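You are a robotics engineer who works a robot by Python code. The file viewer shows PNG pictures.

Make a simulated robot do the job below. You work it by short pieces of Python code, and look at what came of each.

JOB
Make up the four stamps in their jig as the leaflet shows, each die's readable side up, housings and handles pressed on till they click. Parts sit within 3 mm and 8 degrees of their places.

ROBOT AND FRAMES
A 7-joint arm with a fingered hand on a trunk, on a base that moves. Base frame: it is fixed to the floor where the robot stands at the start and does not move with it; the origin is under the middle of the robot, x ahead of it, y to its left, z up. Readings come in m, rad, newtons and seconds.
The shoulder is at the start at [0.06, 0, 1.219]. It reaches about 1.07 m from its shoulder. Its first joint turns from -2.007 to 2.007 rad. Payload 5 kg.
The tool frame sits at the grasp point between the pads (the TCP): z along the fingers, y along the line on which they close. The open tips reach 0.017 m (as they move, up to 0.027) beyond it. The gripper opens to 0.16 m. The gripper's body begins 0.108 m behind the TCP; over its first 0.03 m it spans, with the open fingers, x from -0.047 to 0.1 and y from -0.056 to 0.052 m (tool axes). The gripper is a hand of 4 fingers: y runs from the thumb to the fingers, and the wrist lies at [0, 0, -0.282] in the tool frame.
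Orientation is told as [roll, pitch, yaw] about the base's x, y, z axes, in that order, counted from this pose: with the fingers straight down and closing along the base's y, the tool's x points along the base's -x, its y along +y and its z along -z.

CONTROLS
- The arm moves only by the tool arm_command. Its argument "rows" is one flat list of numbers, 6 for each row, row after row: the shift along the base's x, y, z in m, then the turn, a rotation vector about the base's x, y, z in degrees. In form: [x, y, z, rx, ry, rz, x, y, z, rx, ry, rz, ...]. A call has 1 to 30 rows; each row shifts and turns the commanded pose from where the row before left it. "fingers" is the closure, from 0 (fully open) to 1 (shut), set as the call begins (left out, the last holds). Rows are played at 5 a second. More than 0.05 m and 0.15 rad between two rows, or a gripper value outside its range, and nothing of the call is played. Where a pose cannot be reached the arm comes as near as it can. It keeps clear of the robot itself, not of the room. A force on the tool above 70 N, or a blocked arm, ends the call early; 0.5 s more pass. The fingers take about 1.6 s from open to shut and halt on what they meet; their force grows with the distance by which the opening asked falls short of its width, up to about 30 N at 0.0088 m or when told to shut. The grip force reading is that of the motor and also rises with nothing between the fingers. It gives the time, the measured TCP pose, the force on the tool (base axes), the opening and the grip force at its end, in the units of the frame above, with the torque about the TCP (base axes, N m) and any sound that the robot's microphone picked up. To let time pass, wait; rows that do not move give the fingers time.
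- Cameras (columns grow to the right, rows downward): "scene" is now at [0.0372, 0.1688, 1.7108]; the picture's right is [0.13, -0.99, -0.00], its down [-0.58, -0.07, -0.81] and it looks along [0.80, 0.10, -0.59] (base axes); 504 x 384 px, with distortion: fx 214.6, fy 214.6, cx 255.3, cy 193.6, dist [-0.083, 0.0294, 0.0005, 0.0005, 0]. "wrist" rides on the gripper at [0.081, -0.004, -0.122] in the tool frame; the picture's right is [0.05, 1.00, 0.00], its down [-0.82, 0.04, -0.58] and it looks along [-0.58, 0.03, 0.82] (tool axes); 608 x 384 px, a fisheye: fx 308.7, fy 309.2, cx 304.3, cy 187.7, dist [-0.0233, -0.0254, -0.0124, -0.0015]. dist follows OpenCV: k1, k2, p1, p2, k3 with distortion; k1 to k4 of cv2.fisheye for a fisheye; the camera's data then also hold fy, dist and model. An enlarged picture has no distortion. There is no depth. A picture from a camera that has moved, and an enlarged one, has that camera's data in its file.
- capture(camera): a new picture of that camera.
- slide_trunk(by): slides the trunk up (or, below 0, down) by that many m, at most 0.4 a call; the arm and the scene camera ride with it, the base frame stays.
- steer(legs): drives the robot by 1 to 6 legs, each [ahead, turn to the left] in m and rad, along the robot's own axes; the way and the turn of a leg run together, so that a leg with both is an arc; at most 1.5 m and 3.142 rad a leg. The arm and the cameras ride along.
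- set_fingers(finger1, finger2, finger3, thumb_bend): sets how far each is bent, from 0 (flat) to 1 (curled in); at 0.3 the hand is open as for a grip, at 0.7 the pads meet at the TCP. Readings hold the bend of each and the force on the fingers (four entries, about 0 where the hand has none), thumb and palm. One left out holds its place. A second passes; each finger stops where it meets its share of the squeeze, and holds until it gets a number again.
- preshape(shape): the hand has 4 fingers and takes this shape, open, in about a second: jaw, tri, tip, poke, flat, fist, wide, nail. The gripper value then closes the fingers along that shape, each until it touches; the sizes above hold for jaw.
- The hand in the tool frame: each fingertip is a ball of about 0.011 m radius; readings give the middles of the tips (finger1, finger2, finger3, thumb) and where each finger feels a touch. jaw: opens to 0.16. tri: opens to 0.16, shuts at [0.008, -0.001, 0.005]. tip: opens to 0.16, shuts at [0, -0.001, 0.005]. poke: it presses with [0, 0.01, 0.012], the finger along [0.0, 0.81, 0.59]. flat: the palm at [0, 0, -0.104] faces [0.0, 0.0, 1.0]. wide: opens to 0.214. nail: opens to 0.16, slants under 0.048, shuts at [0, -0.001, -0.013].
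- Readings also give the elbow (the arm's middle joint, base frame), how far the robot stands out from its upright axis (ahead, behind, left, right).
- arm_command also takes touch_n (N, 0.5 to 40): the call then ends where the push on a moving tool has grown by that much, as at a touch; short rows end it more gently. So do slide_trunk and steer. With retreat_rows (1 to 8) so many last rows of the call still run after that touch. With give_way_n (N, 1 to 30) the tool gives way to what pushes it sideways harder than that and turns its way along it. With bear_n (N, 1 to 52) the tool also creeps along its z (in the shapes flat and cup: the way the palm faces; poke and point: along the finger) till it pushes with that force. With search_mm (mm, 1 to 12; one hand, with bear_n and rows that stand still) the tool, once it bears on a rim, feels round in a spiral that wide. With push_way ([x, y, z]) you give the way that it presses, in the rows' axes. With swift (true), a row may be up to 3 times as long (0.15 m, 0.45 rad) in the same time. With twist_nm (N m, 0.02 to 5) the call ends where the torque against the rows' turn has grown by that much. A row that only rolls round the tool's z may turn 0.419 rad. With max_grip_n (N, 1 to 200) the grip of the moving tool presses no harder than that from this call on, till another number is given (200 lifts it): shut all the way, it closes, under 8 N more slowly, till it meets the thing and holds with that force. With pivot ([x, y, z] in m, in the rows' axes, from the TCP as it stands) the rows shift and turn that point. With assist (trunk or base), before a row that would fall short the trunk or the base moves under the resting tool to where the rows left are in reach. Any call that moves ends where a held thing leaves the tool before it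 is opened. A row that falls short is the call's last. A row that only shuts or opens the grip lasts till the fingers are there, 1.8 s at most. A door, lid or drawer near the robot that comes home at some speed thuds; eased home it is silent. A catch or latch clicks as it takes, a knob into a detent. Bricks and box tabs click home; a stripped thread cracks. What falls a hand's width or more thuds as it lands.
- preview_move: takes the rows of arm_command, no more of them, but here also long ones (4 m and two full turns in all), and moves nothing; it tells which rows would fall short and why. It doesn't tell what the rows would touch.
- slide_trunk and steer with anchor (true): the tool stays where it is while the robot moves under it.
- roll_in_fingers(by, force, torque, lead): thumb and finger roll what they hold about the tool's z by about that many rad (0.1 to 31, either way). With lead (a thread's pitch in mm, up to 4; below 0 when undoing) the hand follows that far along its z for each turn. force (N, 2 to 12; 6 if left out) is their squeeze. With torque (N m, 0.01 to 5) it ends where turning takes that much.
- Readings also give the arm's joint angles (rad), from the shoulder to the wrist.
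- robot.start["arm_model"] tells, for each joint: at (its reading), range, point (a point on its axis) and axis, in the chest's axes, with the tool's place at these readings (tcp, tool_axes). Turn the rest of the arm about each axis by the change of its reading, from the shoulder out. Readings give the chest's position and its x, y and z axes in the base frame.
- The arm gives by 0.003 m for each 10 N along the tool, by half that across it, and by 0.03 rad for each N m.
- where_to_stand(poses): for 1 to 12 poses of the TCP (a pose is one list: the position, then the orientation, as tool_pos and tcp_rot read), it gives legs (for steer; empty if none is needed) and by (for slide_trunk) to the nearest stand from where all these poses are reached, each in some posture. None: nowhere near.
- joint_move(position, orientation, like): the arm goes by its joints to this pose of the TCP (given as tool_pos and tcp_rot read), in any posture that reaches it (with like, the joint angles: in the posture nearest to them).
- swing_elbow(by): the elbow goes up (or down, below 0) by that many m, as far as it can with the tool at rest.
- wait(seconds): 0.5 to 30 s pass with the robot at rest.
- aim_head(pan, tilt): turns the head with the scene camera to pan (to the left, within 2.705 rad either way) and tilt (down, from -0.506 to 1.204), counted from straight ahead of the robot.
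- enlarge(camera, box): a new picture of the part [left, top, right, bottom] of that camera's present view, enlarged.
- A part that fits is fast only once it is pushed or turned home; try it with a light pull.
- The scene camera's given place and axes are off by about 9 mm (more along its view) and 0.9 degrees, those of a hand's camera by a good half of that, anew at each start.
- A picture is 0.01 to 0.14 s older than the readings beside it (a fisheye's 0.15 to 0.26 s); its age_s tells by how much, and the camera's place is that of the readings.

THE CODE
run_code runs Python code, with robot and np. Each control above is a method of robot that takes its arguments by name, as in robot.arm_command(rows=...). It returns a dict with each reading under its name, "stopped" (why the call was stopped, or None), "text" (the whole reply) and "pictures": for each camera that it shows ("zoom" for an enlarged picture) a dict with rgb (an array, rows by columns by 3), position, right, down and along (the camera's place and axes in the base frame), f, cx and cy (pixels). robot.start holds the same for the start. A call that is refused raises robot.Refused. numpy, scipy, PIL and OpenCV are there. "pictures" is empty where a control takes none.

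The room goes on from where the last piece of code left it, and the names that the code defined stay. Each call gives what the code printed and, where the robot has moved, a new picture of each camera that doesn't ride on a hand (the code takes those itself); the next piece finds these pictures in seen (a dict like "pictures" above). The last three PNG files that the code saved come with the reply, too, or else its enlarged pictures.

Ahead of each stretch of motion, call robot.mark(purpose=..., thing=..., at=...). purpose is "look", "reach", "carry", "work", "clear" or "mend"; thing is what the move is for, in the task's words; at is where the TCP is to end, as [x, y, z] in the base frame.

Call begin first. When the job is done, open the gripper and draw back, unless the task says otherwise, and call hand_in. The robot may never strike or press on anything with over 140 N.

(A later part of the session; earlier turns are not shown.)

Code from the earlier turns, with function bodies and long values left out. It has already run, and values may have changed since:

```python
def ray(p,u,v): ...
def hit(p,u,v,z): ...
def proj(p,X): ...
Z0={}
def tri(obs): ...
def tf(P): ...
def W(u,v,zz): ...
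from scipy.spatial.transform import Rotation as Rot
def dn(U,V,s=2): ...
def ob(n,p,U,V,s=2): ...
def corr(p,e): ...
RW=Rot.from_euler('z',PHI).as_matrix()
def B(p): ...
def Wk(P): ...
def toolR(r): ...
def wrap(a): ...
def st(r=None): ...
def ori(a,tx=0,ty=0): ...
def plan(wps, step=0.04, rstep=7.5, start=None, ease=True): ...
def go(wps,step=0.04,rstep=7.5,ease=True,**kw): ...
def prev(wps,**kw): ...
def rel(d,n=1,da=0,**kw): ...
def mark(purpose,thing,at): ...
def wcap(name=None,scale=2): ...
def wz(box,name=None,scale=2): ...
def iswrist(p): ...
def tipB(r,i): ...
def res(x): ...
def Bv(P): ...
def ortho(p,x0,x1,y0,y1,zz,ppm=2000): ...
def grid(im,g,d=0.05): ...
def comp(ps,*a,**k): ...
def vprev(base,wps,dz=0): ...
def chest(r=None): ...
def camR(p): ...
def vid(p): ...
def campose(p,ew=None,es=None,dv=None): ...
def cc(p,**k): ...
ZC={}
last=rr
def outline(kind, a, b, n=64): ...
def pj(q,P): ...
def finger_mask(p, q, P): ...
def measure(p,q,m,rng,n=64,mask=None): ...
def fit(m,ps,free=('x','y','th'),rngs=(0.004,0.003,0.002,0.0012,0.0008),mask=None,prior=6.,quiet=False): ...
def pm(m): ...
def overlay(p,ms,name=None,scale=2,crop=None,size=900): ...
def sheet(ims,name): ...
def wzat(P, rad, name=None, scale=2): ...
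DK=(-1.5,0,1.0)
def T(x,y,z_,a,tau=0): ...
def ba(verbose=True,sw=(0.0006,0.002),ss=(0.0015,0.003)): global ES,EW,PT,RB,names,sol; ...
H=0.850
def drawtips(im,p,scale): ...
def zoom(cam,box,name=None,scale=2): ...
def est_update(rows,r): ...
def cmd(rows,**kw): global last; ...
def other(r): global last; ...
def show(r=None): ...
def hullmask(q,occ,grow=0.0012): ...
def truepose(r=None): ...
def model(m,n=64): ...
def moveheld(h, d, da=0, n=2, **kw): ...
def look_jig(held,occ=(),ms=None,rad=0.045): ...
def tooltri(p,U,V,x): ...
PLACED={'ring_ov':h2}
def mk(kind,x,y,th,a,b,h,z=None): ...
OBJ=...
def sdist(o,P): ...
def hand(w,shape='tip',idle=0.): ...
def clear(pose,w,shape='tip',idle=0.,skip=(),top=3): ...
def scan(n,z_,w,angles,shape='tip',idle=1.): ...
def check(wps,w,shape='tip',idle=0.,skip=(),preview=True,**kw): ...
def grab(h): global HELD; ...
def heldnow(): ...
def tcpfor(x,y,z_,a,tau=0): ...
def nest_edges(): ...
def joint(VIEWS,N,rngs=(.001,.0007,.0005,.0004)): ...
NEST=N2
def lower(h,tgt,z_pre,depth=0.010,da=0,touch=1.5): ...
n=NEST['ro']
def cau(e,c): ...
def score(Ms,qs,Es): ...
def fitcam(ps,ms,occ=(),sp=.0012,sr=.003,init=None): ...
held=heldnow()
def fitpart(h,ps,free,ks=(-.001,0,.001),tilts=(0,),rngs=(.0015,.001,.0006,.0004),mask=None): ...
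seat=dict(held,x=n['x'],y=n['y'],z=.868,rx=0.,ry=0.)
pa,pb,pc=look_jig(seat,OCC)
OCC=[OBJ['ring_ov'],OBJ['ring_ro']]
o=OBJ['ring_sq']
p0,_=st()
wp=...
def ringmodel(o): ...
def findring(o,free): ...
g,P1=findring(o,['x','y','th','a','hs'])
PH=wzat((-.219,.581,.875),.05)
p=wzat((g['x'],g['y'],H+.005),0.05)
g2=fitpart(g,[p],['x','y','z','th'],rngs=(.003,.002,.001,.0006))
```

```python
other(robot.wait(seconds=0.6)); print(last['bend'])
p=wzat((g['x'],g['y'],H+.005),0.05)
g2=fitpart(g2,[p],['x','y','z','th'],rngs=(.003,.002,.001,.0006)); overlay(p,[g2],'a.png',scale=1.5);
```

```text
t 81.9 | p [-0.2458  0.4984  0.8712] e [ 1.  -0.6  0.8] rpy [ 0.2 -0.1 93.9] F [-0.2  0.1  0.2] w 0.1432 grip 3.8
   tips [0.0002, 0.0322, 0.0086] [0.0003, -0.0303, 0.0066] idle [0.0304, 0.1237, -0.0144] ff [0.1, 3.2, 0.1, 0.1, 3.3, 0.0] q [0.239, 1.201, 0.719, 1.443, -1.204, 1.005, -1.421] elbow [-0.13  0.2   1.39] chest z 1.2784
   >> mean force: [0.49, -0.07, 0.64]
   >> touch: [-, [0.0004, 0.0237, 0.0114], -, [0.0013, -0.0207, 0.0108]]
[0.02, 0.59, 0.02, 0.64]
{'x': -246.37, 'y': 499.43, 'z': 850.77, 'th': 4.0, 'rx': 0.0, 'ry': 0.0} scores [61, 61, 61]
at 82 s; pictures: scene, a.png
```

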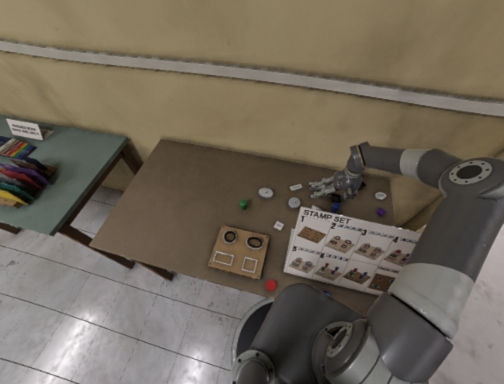

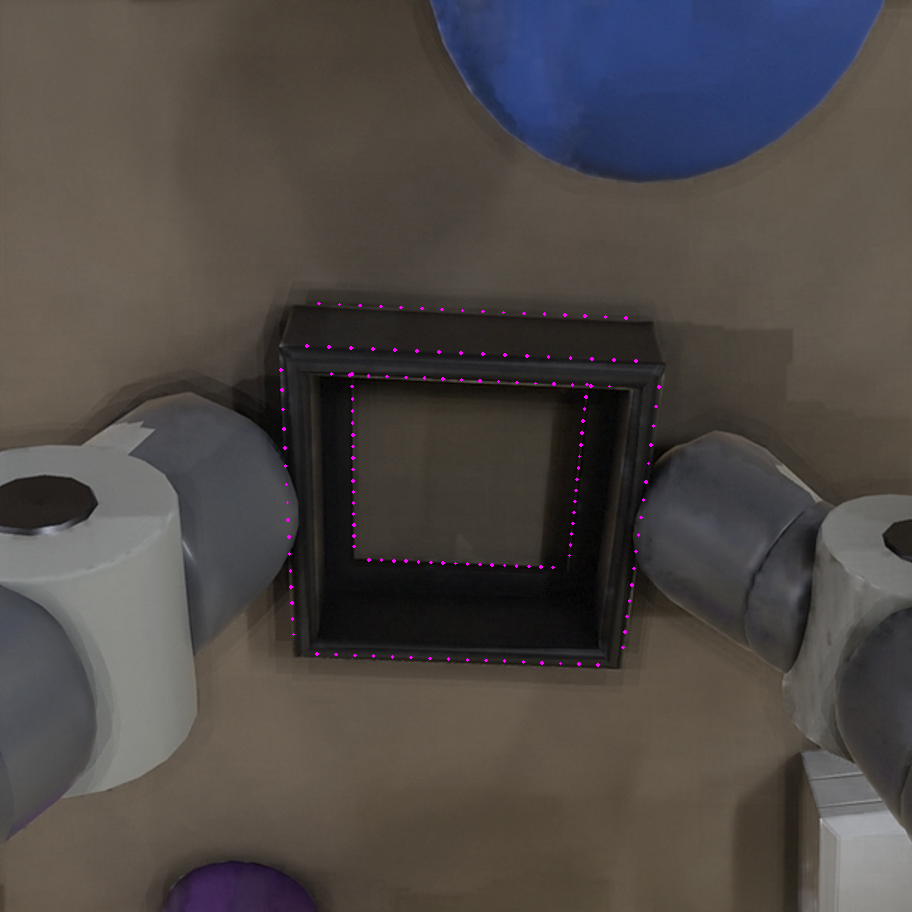

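```python
grab(g2); OBJ.pop('ring_sq'); n=NEST['sq']; p0,_=st()
a=89.45; e=tcpfor(n['x'],n['y'],.879,a)
wp=[(p0[0],p0[1],.90,94),(-.27,.497,.945,94),(-.43,.47,.965,93),(-.575,.36,.965,91),(-.59,.20,.95,90),(e[0]-.003,e[1]+.012,.922,a),e]
check(wp,.042,skip=('jig',))
mark('carry','square ring',e); go(wp)
def inspect(free,occ=None,name='a.png',tilts=(0,),ms=None,ref=None):
    global pa,pb,pc
    pa,pb,pc=look_jig(heldnow(),OCC if occ is None else occ,ms); h=fitpart(heldnow(),[pc],free,tilts=tilts,rngs=(.002,.0012,.0007,.0004))
    overlay(pc,[h]+([ref] if ref else []),name,scale=1.7); return h
h1=inspect(['x','y','z','th'],ref=n); fitpart(h1,[pc],['x','y','z','th','rx','ry'],ks=(0,)); pm(n); pm(heldnow())
```

```text
in hand [  1.021    0.4802 -20.3961] [ -0.0633  -0.1766 -89.9345]
21 rows; [('hou_re', (6.6, 'idle', [-0.246, 0.498, 0.871, 93.939])), ('nest_sq', (8.5, 'finger', [-0.568, 0.096, 0.899, 89.45])), ('hou_sq', (26.0, 'idle', [-0.246, 0.498, 0.871, 93.939])), ('nest_re', (30.2, 'idle', [-0.568, 0.096, 0.899, 89.45]))]
every row is in reach
t 86.6 | p [-0.5681  0.0961  0.8992] e [-0.4  1.3 -0.4] rpy [-0.   0.  89.5] F [0.5 0.5 0.2] w 0.1423 grip 2.6
   tips [-0.0002, 0.0336, 0.0101] [0.0, -0.0282, 0.007] idle [0.0304, 0.1237, -0.0144] ff [0.0, 2.6, 0.0, 0.0, 2.7, 0.0] q [-0.48, 0.836, 0.744, 2.37, -1.574, 0.62, 0.393] elbow [-0.37  0.17  1.51] chest z 1.278
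   >> touch: [-, [0.0002, 0.0242, 0.0095], -, [0.0002, -0.0181, 0.008]]
cam dv mm [-1.44 -0.82 -0.54] mrad [ 0.4 -1.7  4.9] scores [189, 207, 211]
{'x': -571.43, 'y': 95.89, 'z': 879.52, 'th': 0.1, 'rx': -0.08, 'ry': -0.3} scores [73, 73, 73]
{'x': -571.43, 'y': 95.57, 'z': 879.94, 'th': -0.01, 'rx': -0.47, 'ry': -1.03} scores [80]
{'x': np.float64(-568.4), 'y': np.float64(96.59), 'z': 868.0, 'h': 4.9, 'th': np.float64(-0.49), 'a': np.float64(52.18), 'b': 0, 'wall': np.float64(4.73), 'n': 261, 'med': 0.3, 'ch': np.float64(3.67)}
{'x': np.float64(-569.98), 'y': np.float64(96.29), 'z': np.float64(878.29), 'h': 13.5, 'th': np.float64(-0.11), 'a': 41.36, 'b': 0, 'wall': 3.0, 'n': 127, 'med': 0.41, 'w1': 3.0, 'h1': 12.5, 'w2': 6.6, 'h2': 0.0, 'w3': 0.0, 'h3': 11.0, 'hs': 12.22, 'rx': np.float64(-0.08), 'ry': np.float64(-0.3)}
at 87 s; pictures: scene, a.png
```

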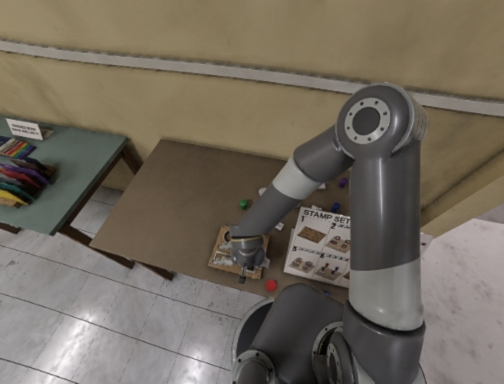

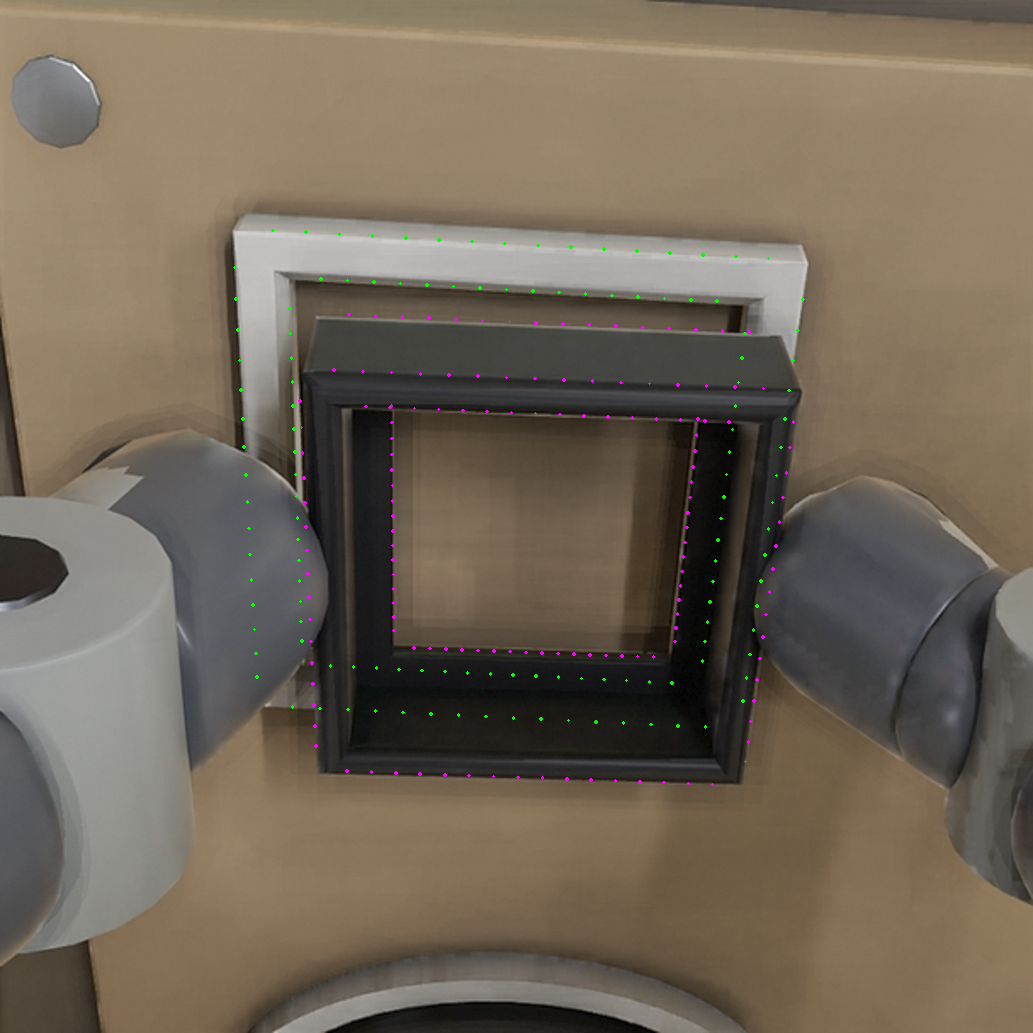

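```python
def centre(h,tgt,z_,th=None,n_=2,**kw):
    p,_=truepose(); off=np.array([h['x'],h['y'],h['z']])-p; da=0 if th is None else th-h['th']
    d=np.array([tgt[0]-h['x'],tgt[1]-h['y'],z_-h['z']])-(Rot.from_euler('z',da,degrees=True).apply(off)-off)
    grab(h); return cmd([np.r_[RW@(d*[.7,.7,.45]),0,0,da*.7],np.r_[RW@(d*[.3,.3,.55]),0,0,da*.3]],**kw)
centre(h1,(n['x'],n['y']),.875,-.5)
h1=inspect(['x','y','z','th'],ref=n)
```

```text
in hand [  0.62     1.9183 -19.167 ] [ -0.064   -0.1764 -89.7238]
t 87.3 | p [-0.565   0.0971  0.895 ] e [0.3 1.  1.1] rpy [-0.1  0.1 89. ] F [ 0.4  0.  -0.1] w 0.1423 grip 2.0
   tips [-0.0002, 0.0336, 0.0101] [0.0, -0.0282, 0.007] idle [0.0304, 0.1237, -0.0144] ff [0.0, 2.5, 0.0, 0.1, 2.6, 0.0] q [-0.482, 0.841, 0.731, 2.372, -1.593, 0.611, 0.422] elbow [-0.37  0.17  1.51] chest z 1.278
   >> touch: [-, [-0.0004, 0.0236, 0.0092], -, [-0.0001, -0.0177, 0.0086]]
cam dv mm [-0.74 -0.85  0.3 ] mrad [-0.6 -1.3  1.8] scores [194, 200, 200]
{'x': -567.6, 'y': 97.07, 'z': 875.64, 'th': -0.71, 'rx': -0.15, 'ry': -0.33} scores [68, 69, 68]
at 87 s; pictures: scene, a.png
```

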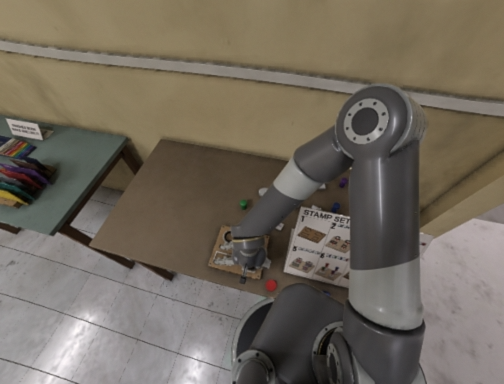

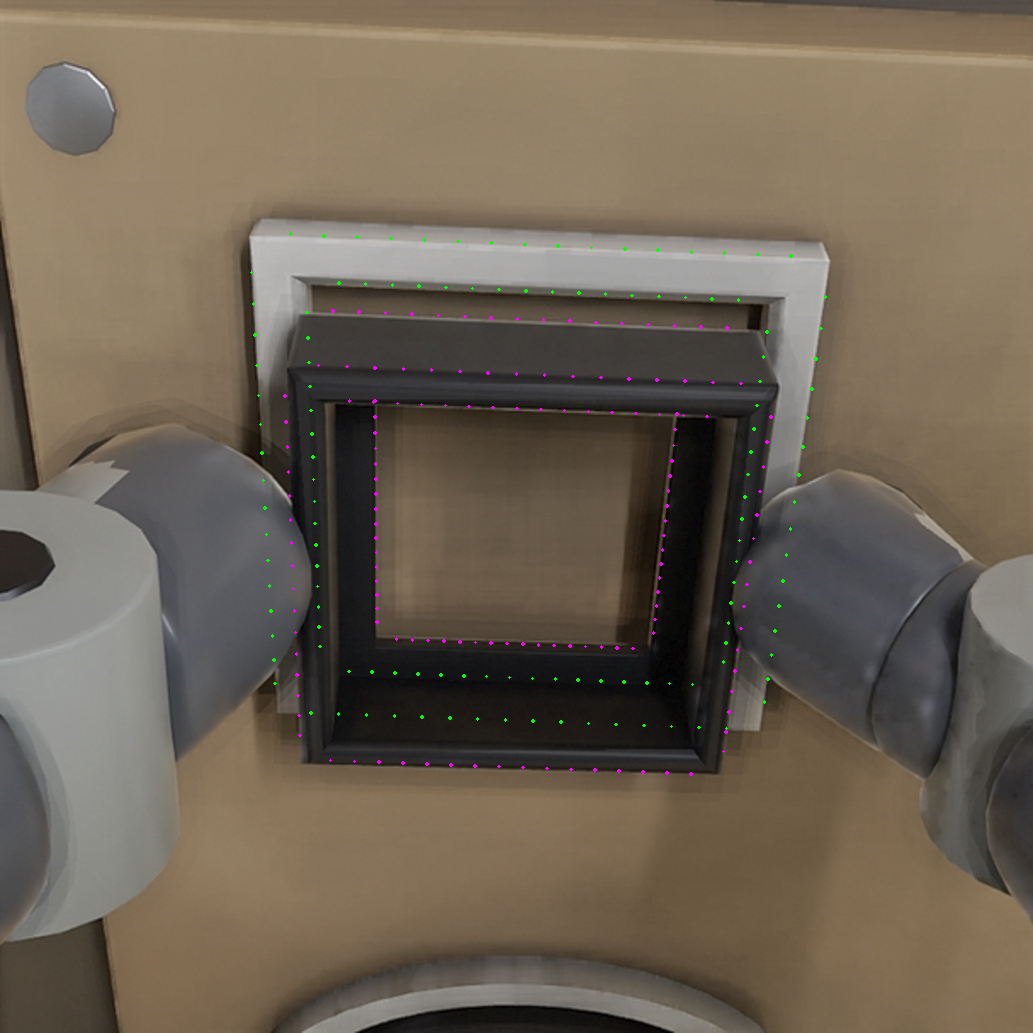

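```python
h1=inspect(['x','y','z','th'],ref=n)
```

```text
cam dv mm [-0.74 -0.85  0.31] mrad [-0.6 -1.4  1.8] scores [194, 202, 202]
{'x': -567.59, 'y': 97.08, 'z': 875.62, 'th': -0.67, 'rx': -0.15, 'ry': -0.33} scores [69, 69, 69]
at 87 s; pictures: a.png
```

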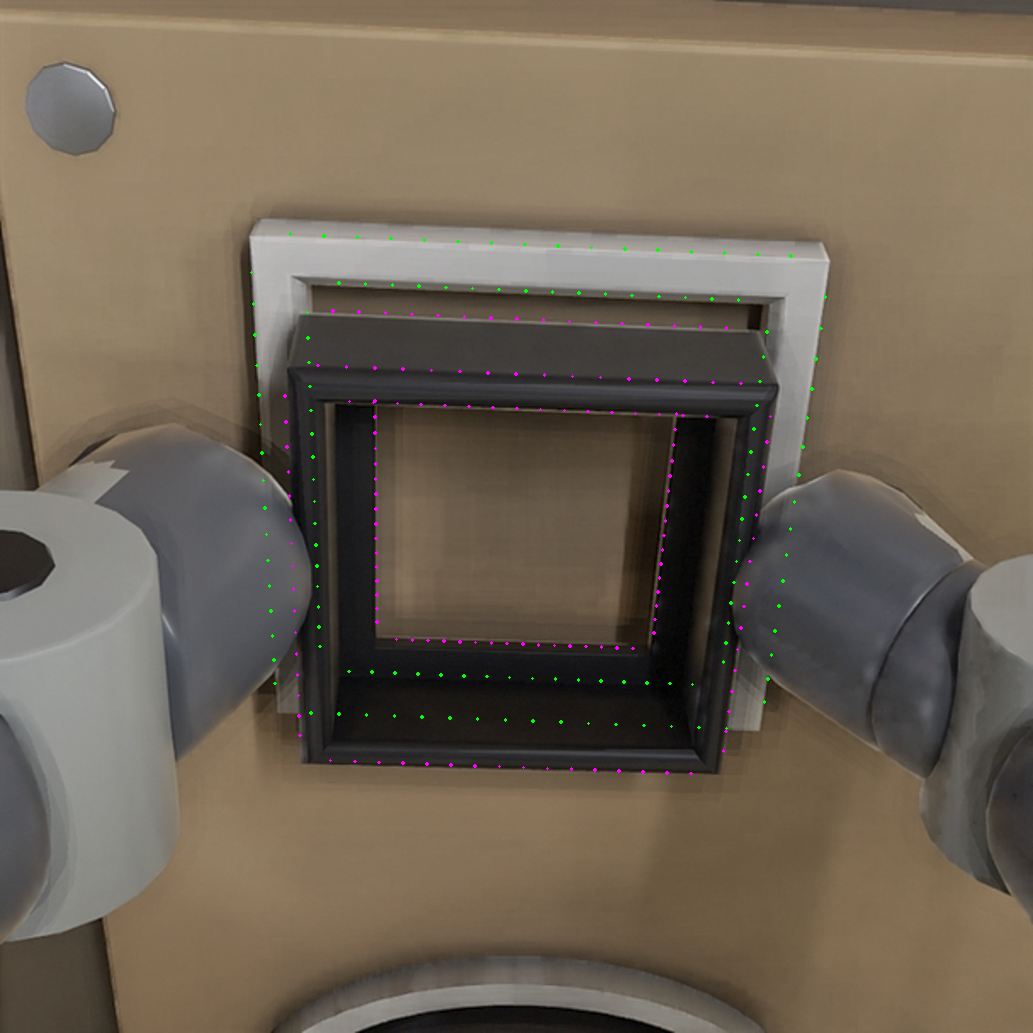

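```python
def setdown(h,tgt,depth=.008,gain=.8,touch=1.5,th=None,dz=.001):
    d=gain*np.array([tgt[0]-h['x'],tgt[1]-h['y'],0]); d[2]=-dz*.7; da=0 if th is None else gain*(th-h['th']); grab(h)
    return cmd([np.r_[RW@d,0,0,da]]+[np.r_[0,0,-dz,0,0,0]]*int(round(depth/dz)),touch_n=touch)
setdown(h1,(n['x'],n['y']))
h1=inspect(['x','y','z','th','rx','ry'],ref=n)
```

```text
in hand [  0.8648   1.9153 -19.7191] [ -0.0639  -0.1764 -89.7312]
t 89.0 | p [-0.5653  0.0971  0.8921] e [0.7 1.3 5.8] rpy [-0.1  0.1 89. ] F [-0.2 -0.4  1. ] w 0.1424 grip 2.7
   tips [0.0005, 0.0319, 0.0101] [0.0, -0.0282, 0.007] idle [0.0304, 0.1237, -0.0144] ff [0.1, 2.7, 0.0, 0.1, 2.6, 0.0] q [-0.489, 0.848, 0.724, 2.37, -1.604, 0.609, 0.433] elbow [-0.38  0.17  1.51] chest z 1.278
   >> touch: [-, [-0.0003, 0.0238, 0.01], -, [-0.0001, -0.0182, 0.0081]]
   >> stopped in row 6: the force on the tool changed by as much as was asked; the commanded pose now lies on the row's line, as far along as the tool got
cam dv mm [-1.05 -1.15 -0.54] mrad [-0.1 -0.9  1.5] scores [147, 197, 197]
{'x': -568.3, 'y': 97.0, 'z': 872.56, 'th': -0.59, 'rx': 2.66, 'ry': -1.34} scores [89, 89, 89]
at 89 s; pictures: scene, a.png
```

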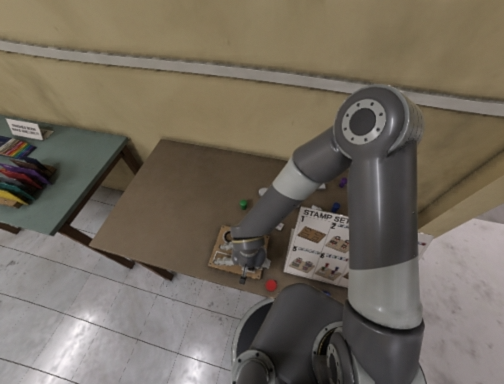

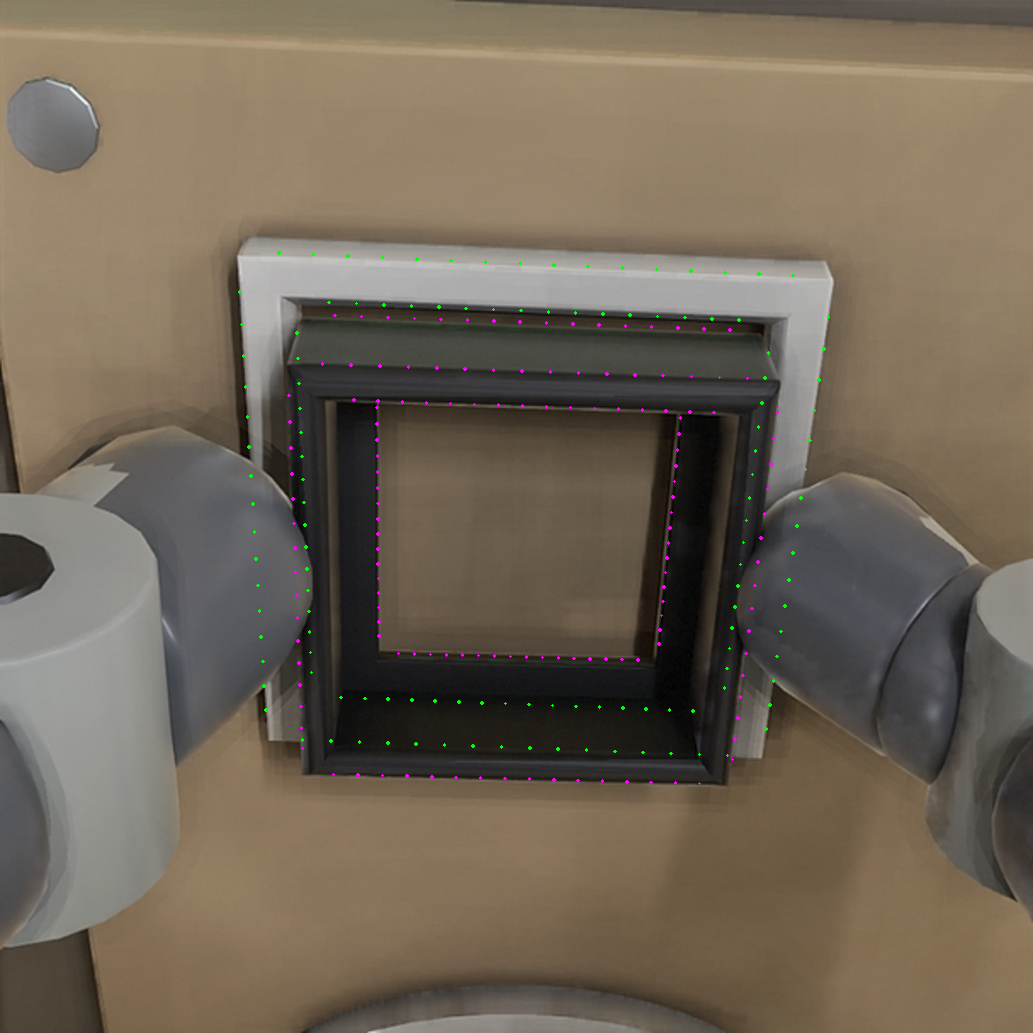

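```python
cmd([np.r_[RW@[0,-.0009,0.0002],0,0,0]]+[np.r_[0,0,-.001,0,0,0]]*4,touch_n=1.5)
h1=inspect(['x','y','z','th','rx','ry'],ref=n,tilts=(-3,0,3))
```

```text
t 90.3 | p [-0.5651  0.0963  0.8908] e [1.  0.2 2.6] rpy [-0.1  0.1 89. ] F [0.3 0.4 0.4] w 0.1423 grip 2.4
   tips [0.0003, 0.033, 0.009] [0.0, -0.0282, 0.007] idle [0.0304, 0.1237, -0.0144] ff [0.0, 2.7, 0.0, 0.0, 2.2, 0.0] q [-0.49, 0.848, 0.723, 2.372, -1.609, 0.607, 0.44] elbow [-0.38  0.17  1.51] chest z 1.278
   >> touch: [-, [0.0004, 0.025, 0.0115], -, [0.0004, -0.0168, 0.0079]]
   >> stopped in row 4: the force on the tool changed by as much as was asked; the commanded pose now lies on the row's line, as far along as the tool got
cam dv mm [-1.   -0.95  0.18] mrad [ 0.3 -0.1  0.3] scores [127, 175, 175]
{'x': -568.11, 'y': 95.95, 'z': 872.35, 'th': -0.95, 'rx': 1.46, 'ry': -1.89} scores [82, 97, 97, 97, 97, 97, 97, 97, 97]
at 90 s; pictures: scene, a.png
```

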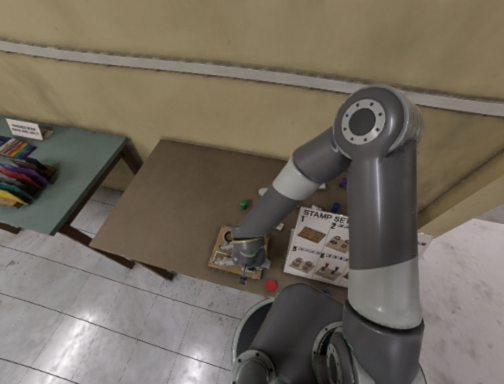

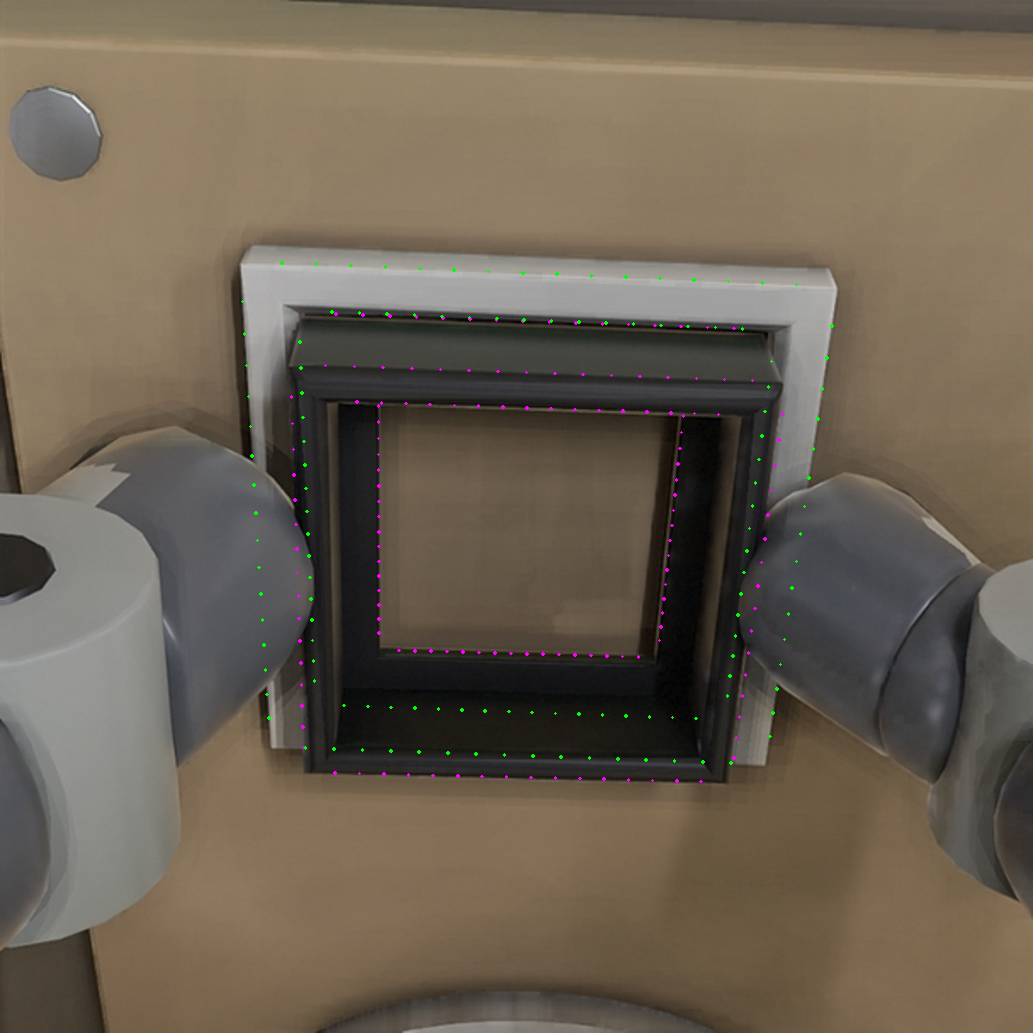

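```python
mark('clear','square ring',(n['x'],n['y'],.92))
cmd([[0]*6],fingers=0.67)
def seated(h,n,z_=.868,free=('x','y','z','th','rx','ry'),edges=None,occ=None,name='a.png'):
    global pa,pb,pc
    s=dict(h,x=n['x'],y=n['y'],z=z_,rx=0.,ry=0.); 
    if edges is not None: s['edges']=edges
    pa,pb,pc=look_jig(s,OCC if occ is None else occ); g=fitpart(s,[pc],list(free)); overlay(pc,[g],name,scale=1.6); return g
g=seated(h1,n,edges=[h1['edges'][i] for i in (0,2,3,4)])
```

```text
t 91.0 | p [-0.5649  0.0963  0.8907] e [ 0.6  0.1 -0.1] rpy [-0.1  0.1 89. ] F [0.3 0.3 0.3] w 0.0266 grip 0.1
   tips [0.0003, 0.0361, 0.0097] [0.0, -0.0315, 0.0063] idle [0.0304, 0.1237, -0.0144] ff [0.0, 0.1, 0.1, 0.0, 0.0, 0.0] q [-0.49, 0.848, 0.723, 2.372, -1.609, 0.607, 0.44] elbow [-0.38  0.17  1.51] chest z 1.278
   >> mean force: [-0.06, -0.08, 0.67]
cam dv mm [-1.21 -0.98 -0.08] mrad [ 0.3 -0.4  0.5] scores [125, 172, 171]
{'x': -568.31, 'y': 96.15, 'z': 870.93, 'th': -0.8, 'rx': 0.8, 'ry': -1.06} scores [84, 84, 72]
at 91 s; pictures: scene, a.png
```

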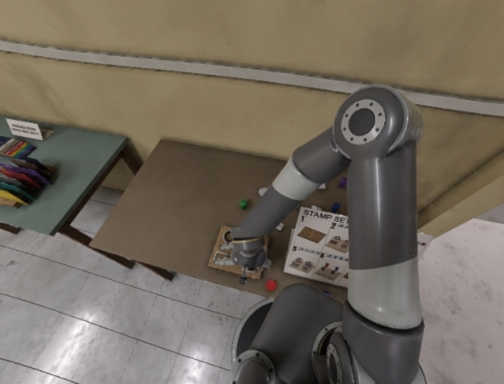

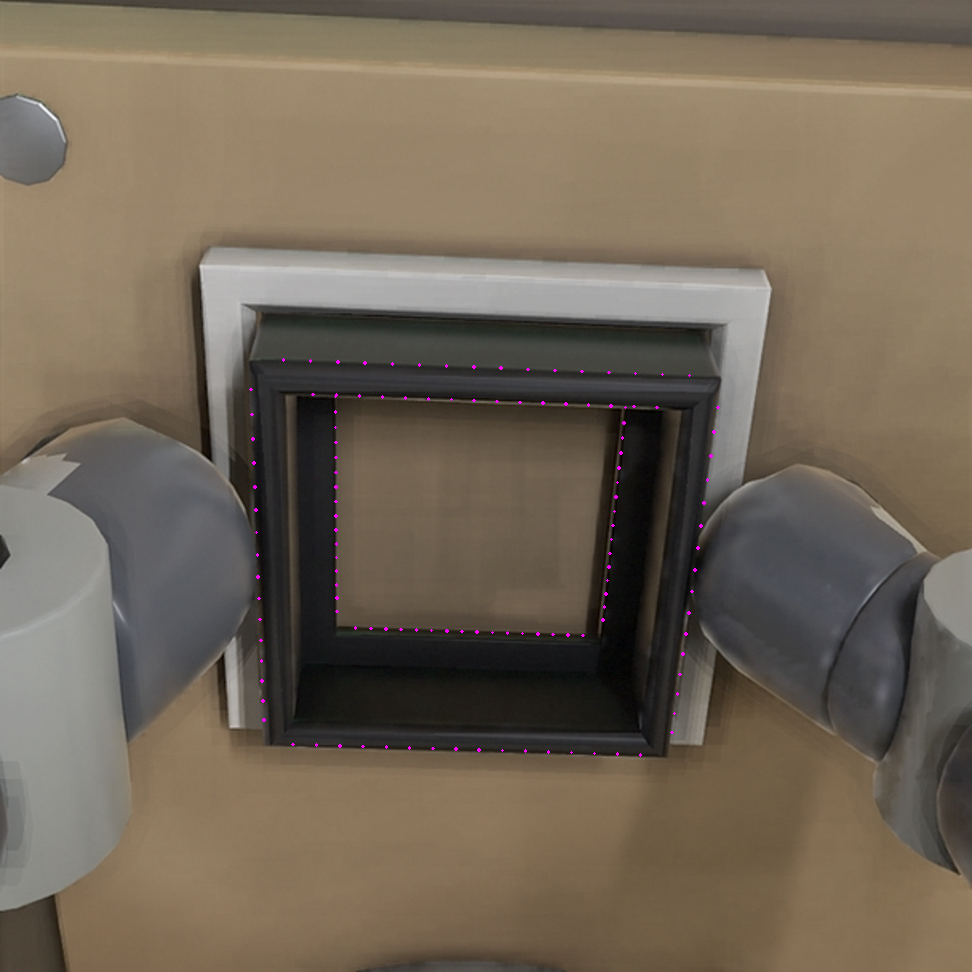

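```python
cmd([[0]*6,[0,0,.006,0,0,0],[0,0,.012,0,0,0],[0,0,.01,0,0,0]])
g=seated(h1,n,edges=[h1['edges'][i] for i in (0,2,3,4)])
```

```text
t 92.6 | p [-0.565   0.096   0.9191] e [-0.4 -1.   1.2] rpy [-0.2  0.1 89. ] F [ 0.4 -0.2 -0.3] w 0.052 grip 0.1
   tips [-0.0001, 0.0373, 0.0066] [-0.0001, -0.0391, 0.005] idle [0.0304, 0.1237, -0.0144] ff [0.1, 0.0, 0.0, 0.1, 0.0, 0.1] q [-0.44, 0.782, 0.791, 2.395, -1.496, 0.63, 0.339] elbow [-0.36  0.16  1.53] chest z 1.278
cam dv mm [-1.3  -2.43 -1.13] mrad [ 0.6 -0.2 -0. ] scores [257, 291, 291]
{'x': -568.49, 'y': 97.16, 'z': 867.57, 'th': -0.55, 'rx': 0.43, 'ry': 0.85} scores [81, 81, 83]
at 93 s; pictures: scene, a.png
```

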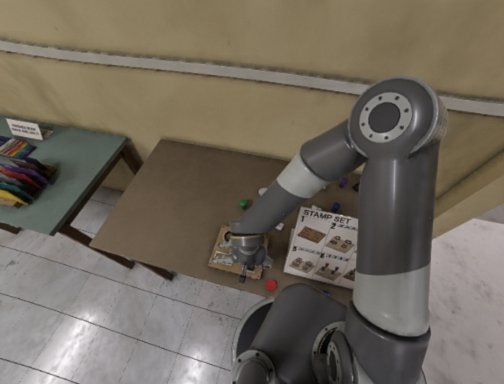

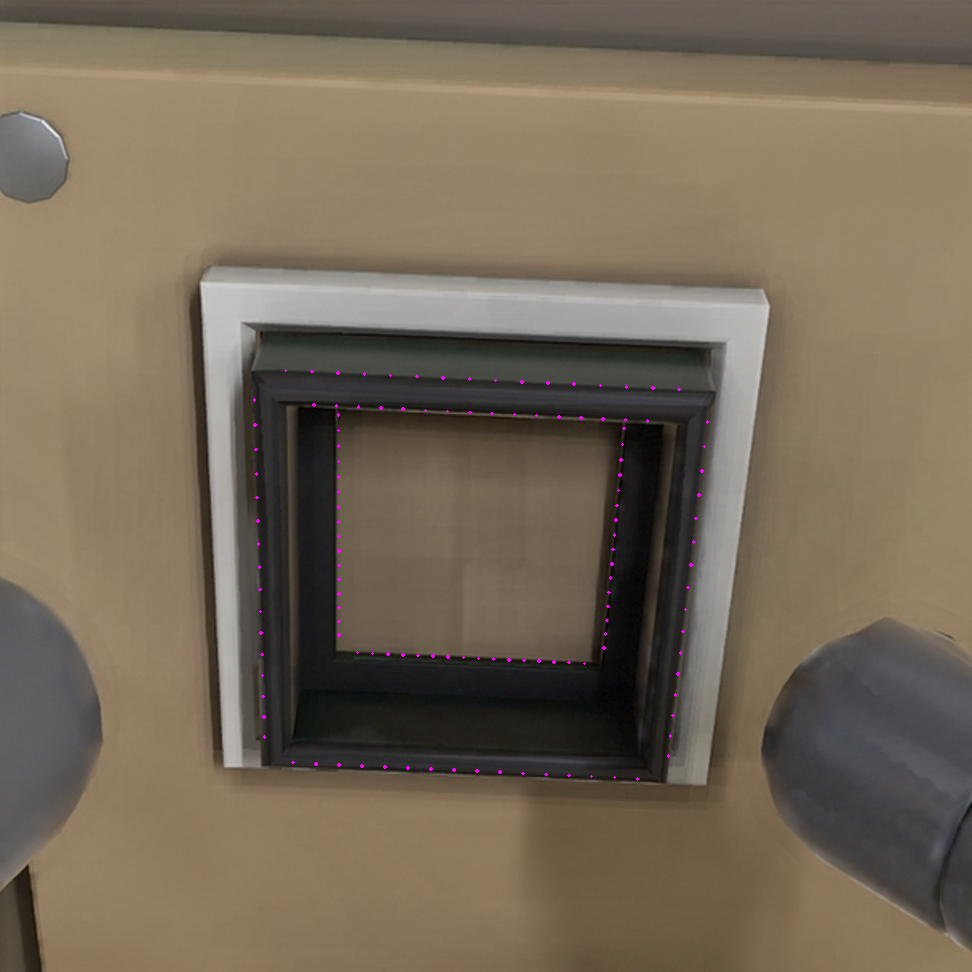

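```python
PLACED['ring_sq']=g; OBJ['ring_sq']=mk('r',g['x'],g['y'],g['th'],.0416,0,.0135,.868); OCC=[OBJ['ring_ov'],OBJ['ring_ro'],OBJ['ring_sq']]
def handle(x,y,z_=None):
    return dict(kind='e',x=x,y=y,z=H if z_ is None else z_,th=0,a=.032,b=0,h=.05,w1=.032,h1=.046,w2=.024,h2=0.,w3=.024,h3=.013,w4=.032,h4=.040,rx=0.,ry=0.,
      edges=[(('w1','h1',1,0),'back',0),(('w2',0.,1,0),'front',0),(('w4','h4',1,0),'front',0)])
hp=handle(-.2195,.583); hb=handle(-.25,.432)
hp=fit(hp,[PH],['x','y','w1','w2','w4'],rngs=(.004,.003,.002,.001))
sheet([overlay(PH,[hp],crop=1.5,size=700),overlay(ZC['s2'],[hp],crop=1.5,size=500),overlay(Z0['a'],[hp],crop=1.5,size=400)],'a.png')
```

```text
{'x': -219.35, 'y': 584.88, 'z': 850.0, 'th': 0, 'a': 32.0, 'b': 0, 'h': 50.0, 'w1': 33.2, 'h1': 46.0, 'w2': 24.16, 'h2': 0.0, 'w3': 24.0, 'h3': 13.0, 'w4': 34.08, 'h4': 40.0, 'rx': 0.0, 'ry': 0.0, 'n': 46, 'med': 0.52}
at 93 s; pictures: a.png
```

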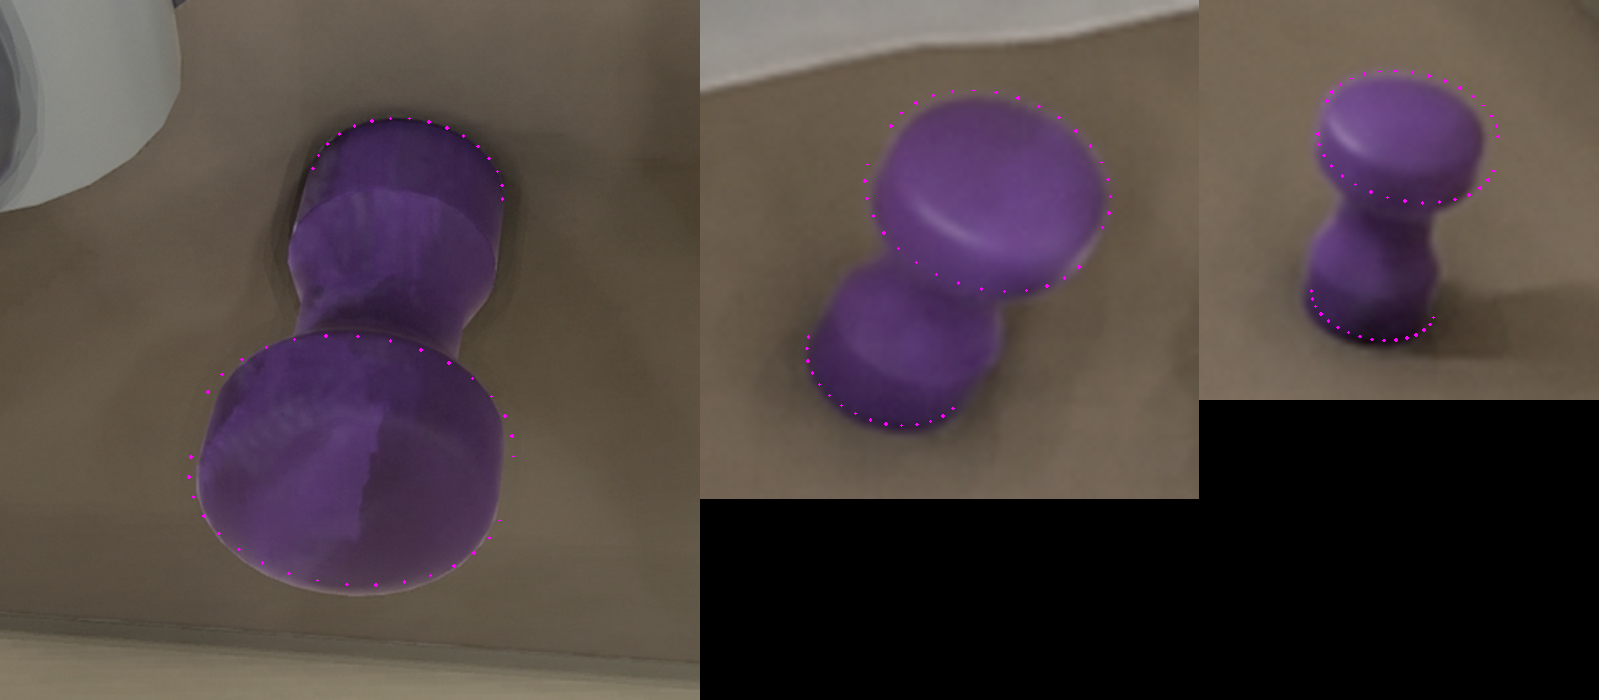

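```python
OBJ['han_sq'].update(x=-.2194,y=.584)
o=OBJ['ring_re']; o.update(x=-.1315,y=.5995); p0,_=st()
sh=.003*np.array([.707,-.707])
wp=[(-.575,.14,.955,90),(-.585,.33,.975,98),(-.46,.47,.98,112),(-.26,.55,.975,129),(o['x']+sh[0]-.005,o['y']+sh[1]-.003,.945,135),(o['x']+sh[0],o['y']+sh[1],.905,135.4)]
check(wp,.078,skip=('ring_re',)); print(clear((o['x']+sh[0],o['y']+sh[1],.872,135.4),.078,skip=('ring_re',)))
mark('reach','rectangular ring',(o['x'],o['y'],.872)); go(wp,fingers=0.515,max_grip_n=8)
g,P1=findring(o,['x','y','th','a','b','hs']); wcap('b.png');
```

```text
23 rows; [('wall', (19.5, 'thumb', [-0.129, 0.597, 0.907, 135.391])), ('ring_sq', (27.9, 'finger', [-0.565, 0.096, 0.919, 88.982])), ('han_sq', (29.5, 'finger', [-0.129, 0.597, 0.905, 135.4])), ('nest_sq', (32.2, 'finger', [-0.565, 0.096, 0.919, 88.982]))]
every row is in reach
[(9.7, 'han_sq', 'idle'), (19.5, 'wall', 'thumb'), (49.7, 'han_ov', 'idle')]
t 97.6 | p [-0.1294  0.5971  0.9048] e [ 0.  -0.6 -0.4] rpy [ -0.   -0.1 135.4] F [-0.8  0.8 -0.4] w 0.0765 grip 0.0
   tips [-0.0005, 0.0489, 0.0071] [-0.0007, -0.0514, 0.004] idle [0.0304, 0.1237, -0.0144] ff [0.1, 0.0, 0.0, 0.0, 0.1, 0.0] q [0.209, 1.398, 0.777, 0.822, -1.237, 1.367, -2.672] elbow [-0.13  0.22  1.32] chest z 1.281
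{'x': -132.28, 'y': 598.09, 'z': 850.0, 'th': 45.32, 'rx': 0.0, 'ry': 0.0, 'a': 66.35, 'b': 30.92, 'hs': 12.34} scores [52, 76, 76]
at 98 s; pictures: scene, a.png, b.png
```

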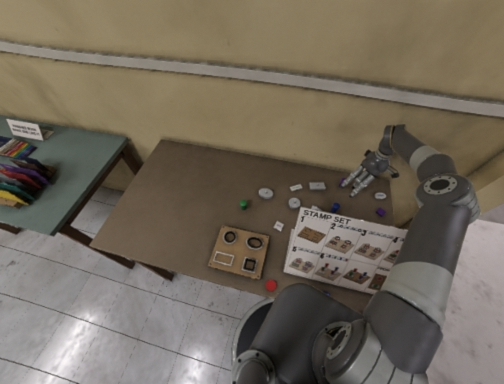

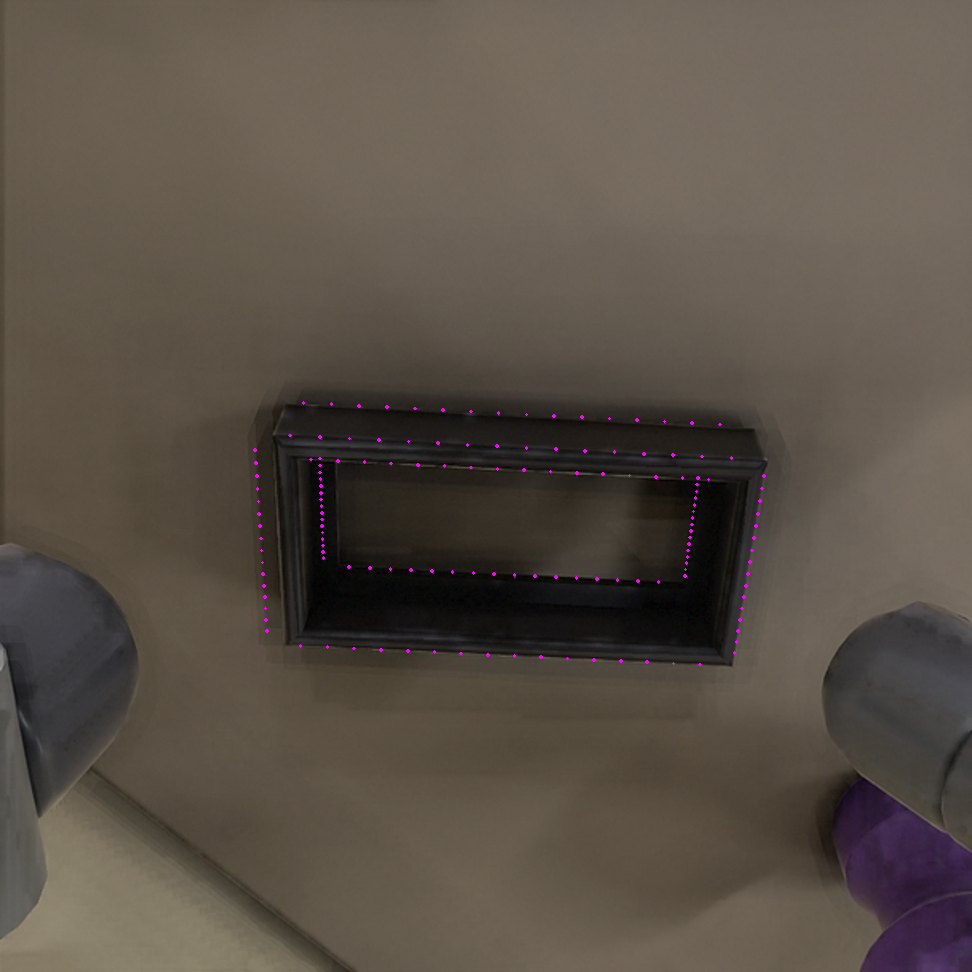

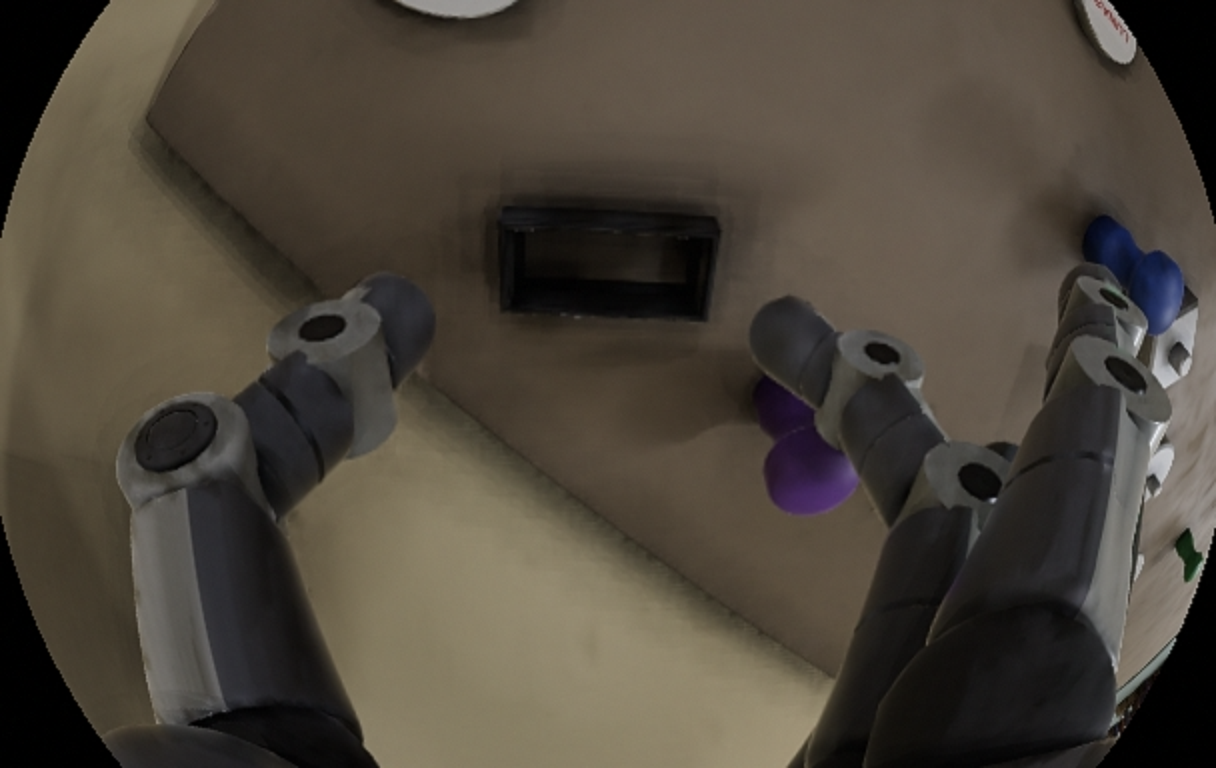

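```python
g=dict(g); g['x']-=.001; g['y']-=.001; g['a']=.064
g=fitpart(g,[P1],['x','y','th','a','b','hs'],rngs=(.003,.002,.001,.0005)); gz=fitpart(dict(g,a=.0655,b=.0315),[P1],['x','y','th','z'])
overlay(P1,[g],'a.png',scale=1.5)
p=wzat((-.2194,.584,.875),.05); hp2=fit(dict(hp,w1=.032,w4=.031),[p],['x','y'],rngs=(.003,.002,.001)); overlay(p,[hp2],'b.png',scale=1.2);
```

```text
{'x': -133.26, 'y': 597.2, 'z': 850.0, 'th': 45.38, 'rx': 0.0, 'ry': 0.0, 'a': 63.77, 'b': 30.89, 'hs': 12.14} scores [82, 82, 82]
{'x': -134.78, 'y': 598.64, 'z': 845.51, 'th': 45.45, 'rx': 0.0, 'ry': 0.0} scores [81, 82, 82]
{'x': -216.59, 'y': 584.81, 'z': 850.0, 'th': 0, 'a': 32.0, 'b': 0, 'h': 50.0, 'w1': 32.0, 'h1': 46.0, 'w2': 24.16, 'h2': 0.0, 'w3': 24.0, 'h3': 13.0, 'w4': 31.0, 'h4': 40.0, 'rx': 0.0, 'ry': 0.0, 'n': 27, 'med': 0.82}
at 98 s; pictures: a.png, b.png
```

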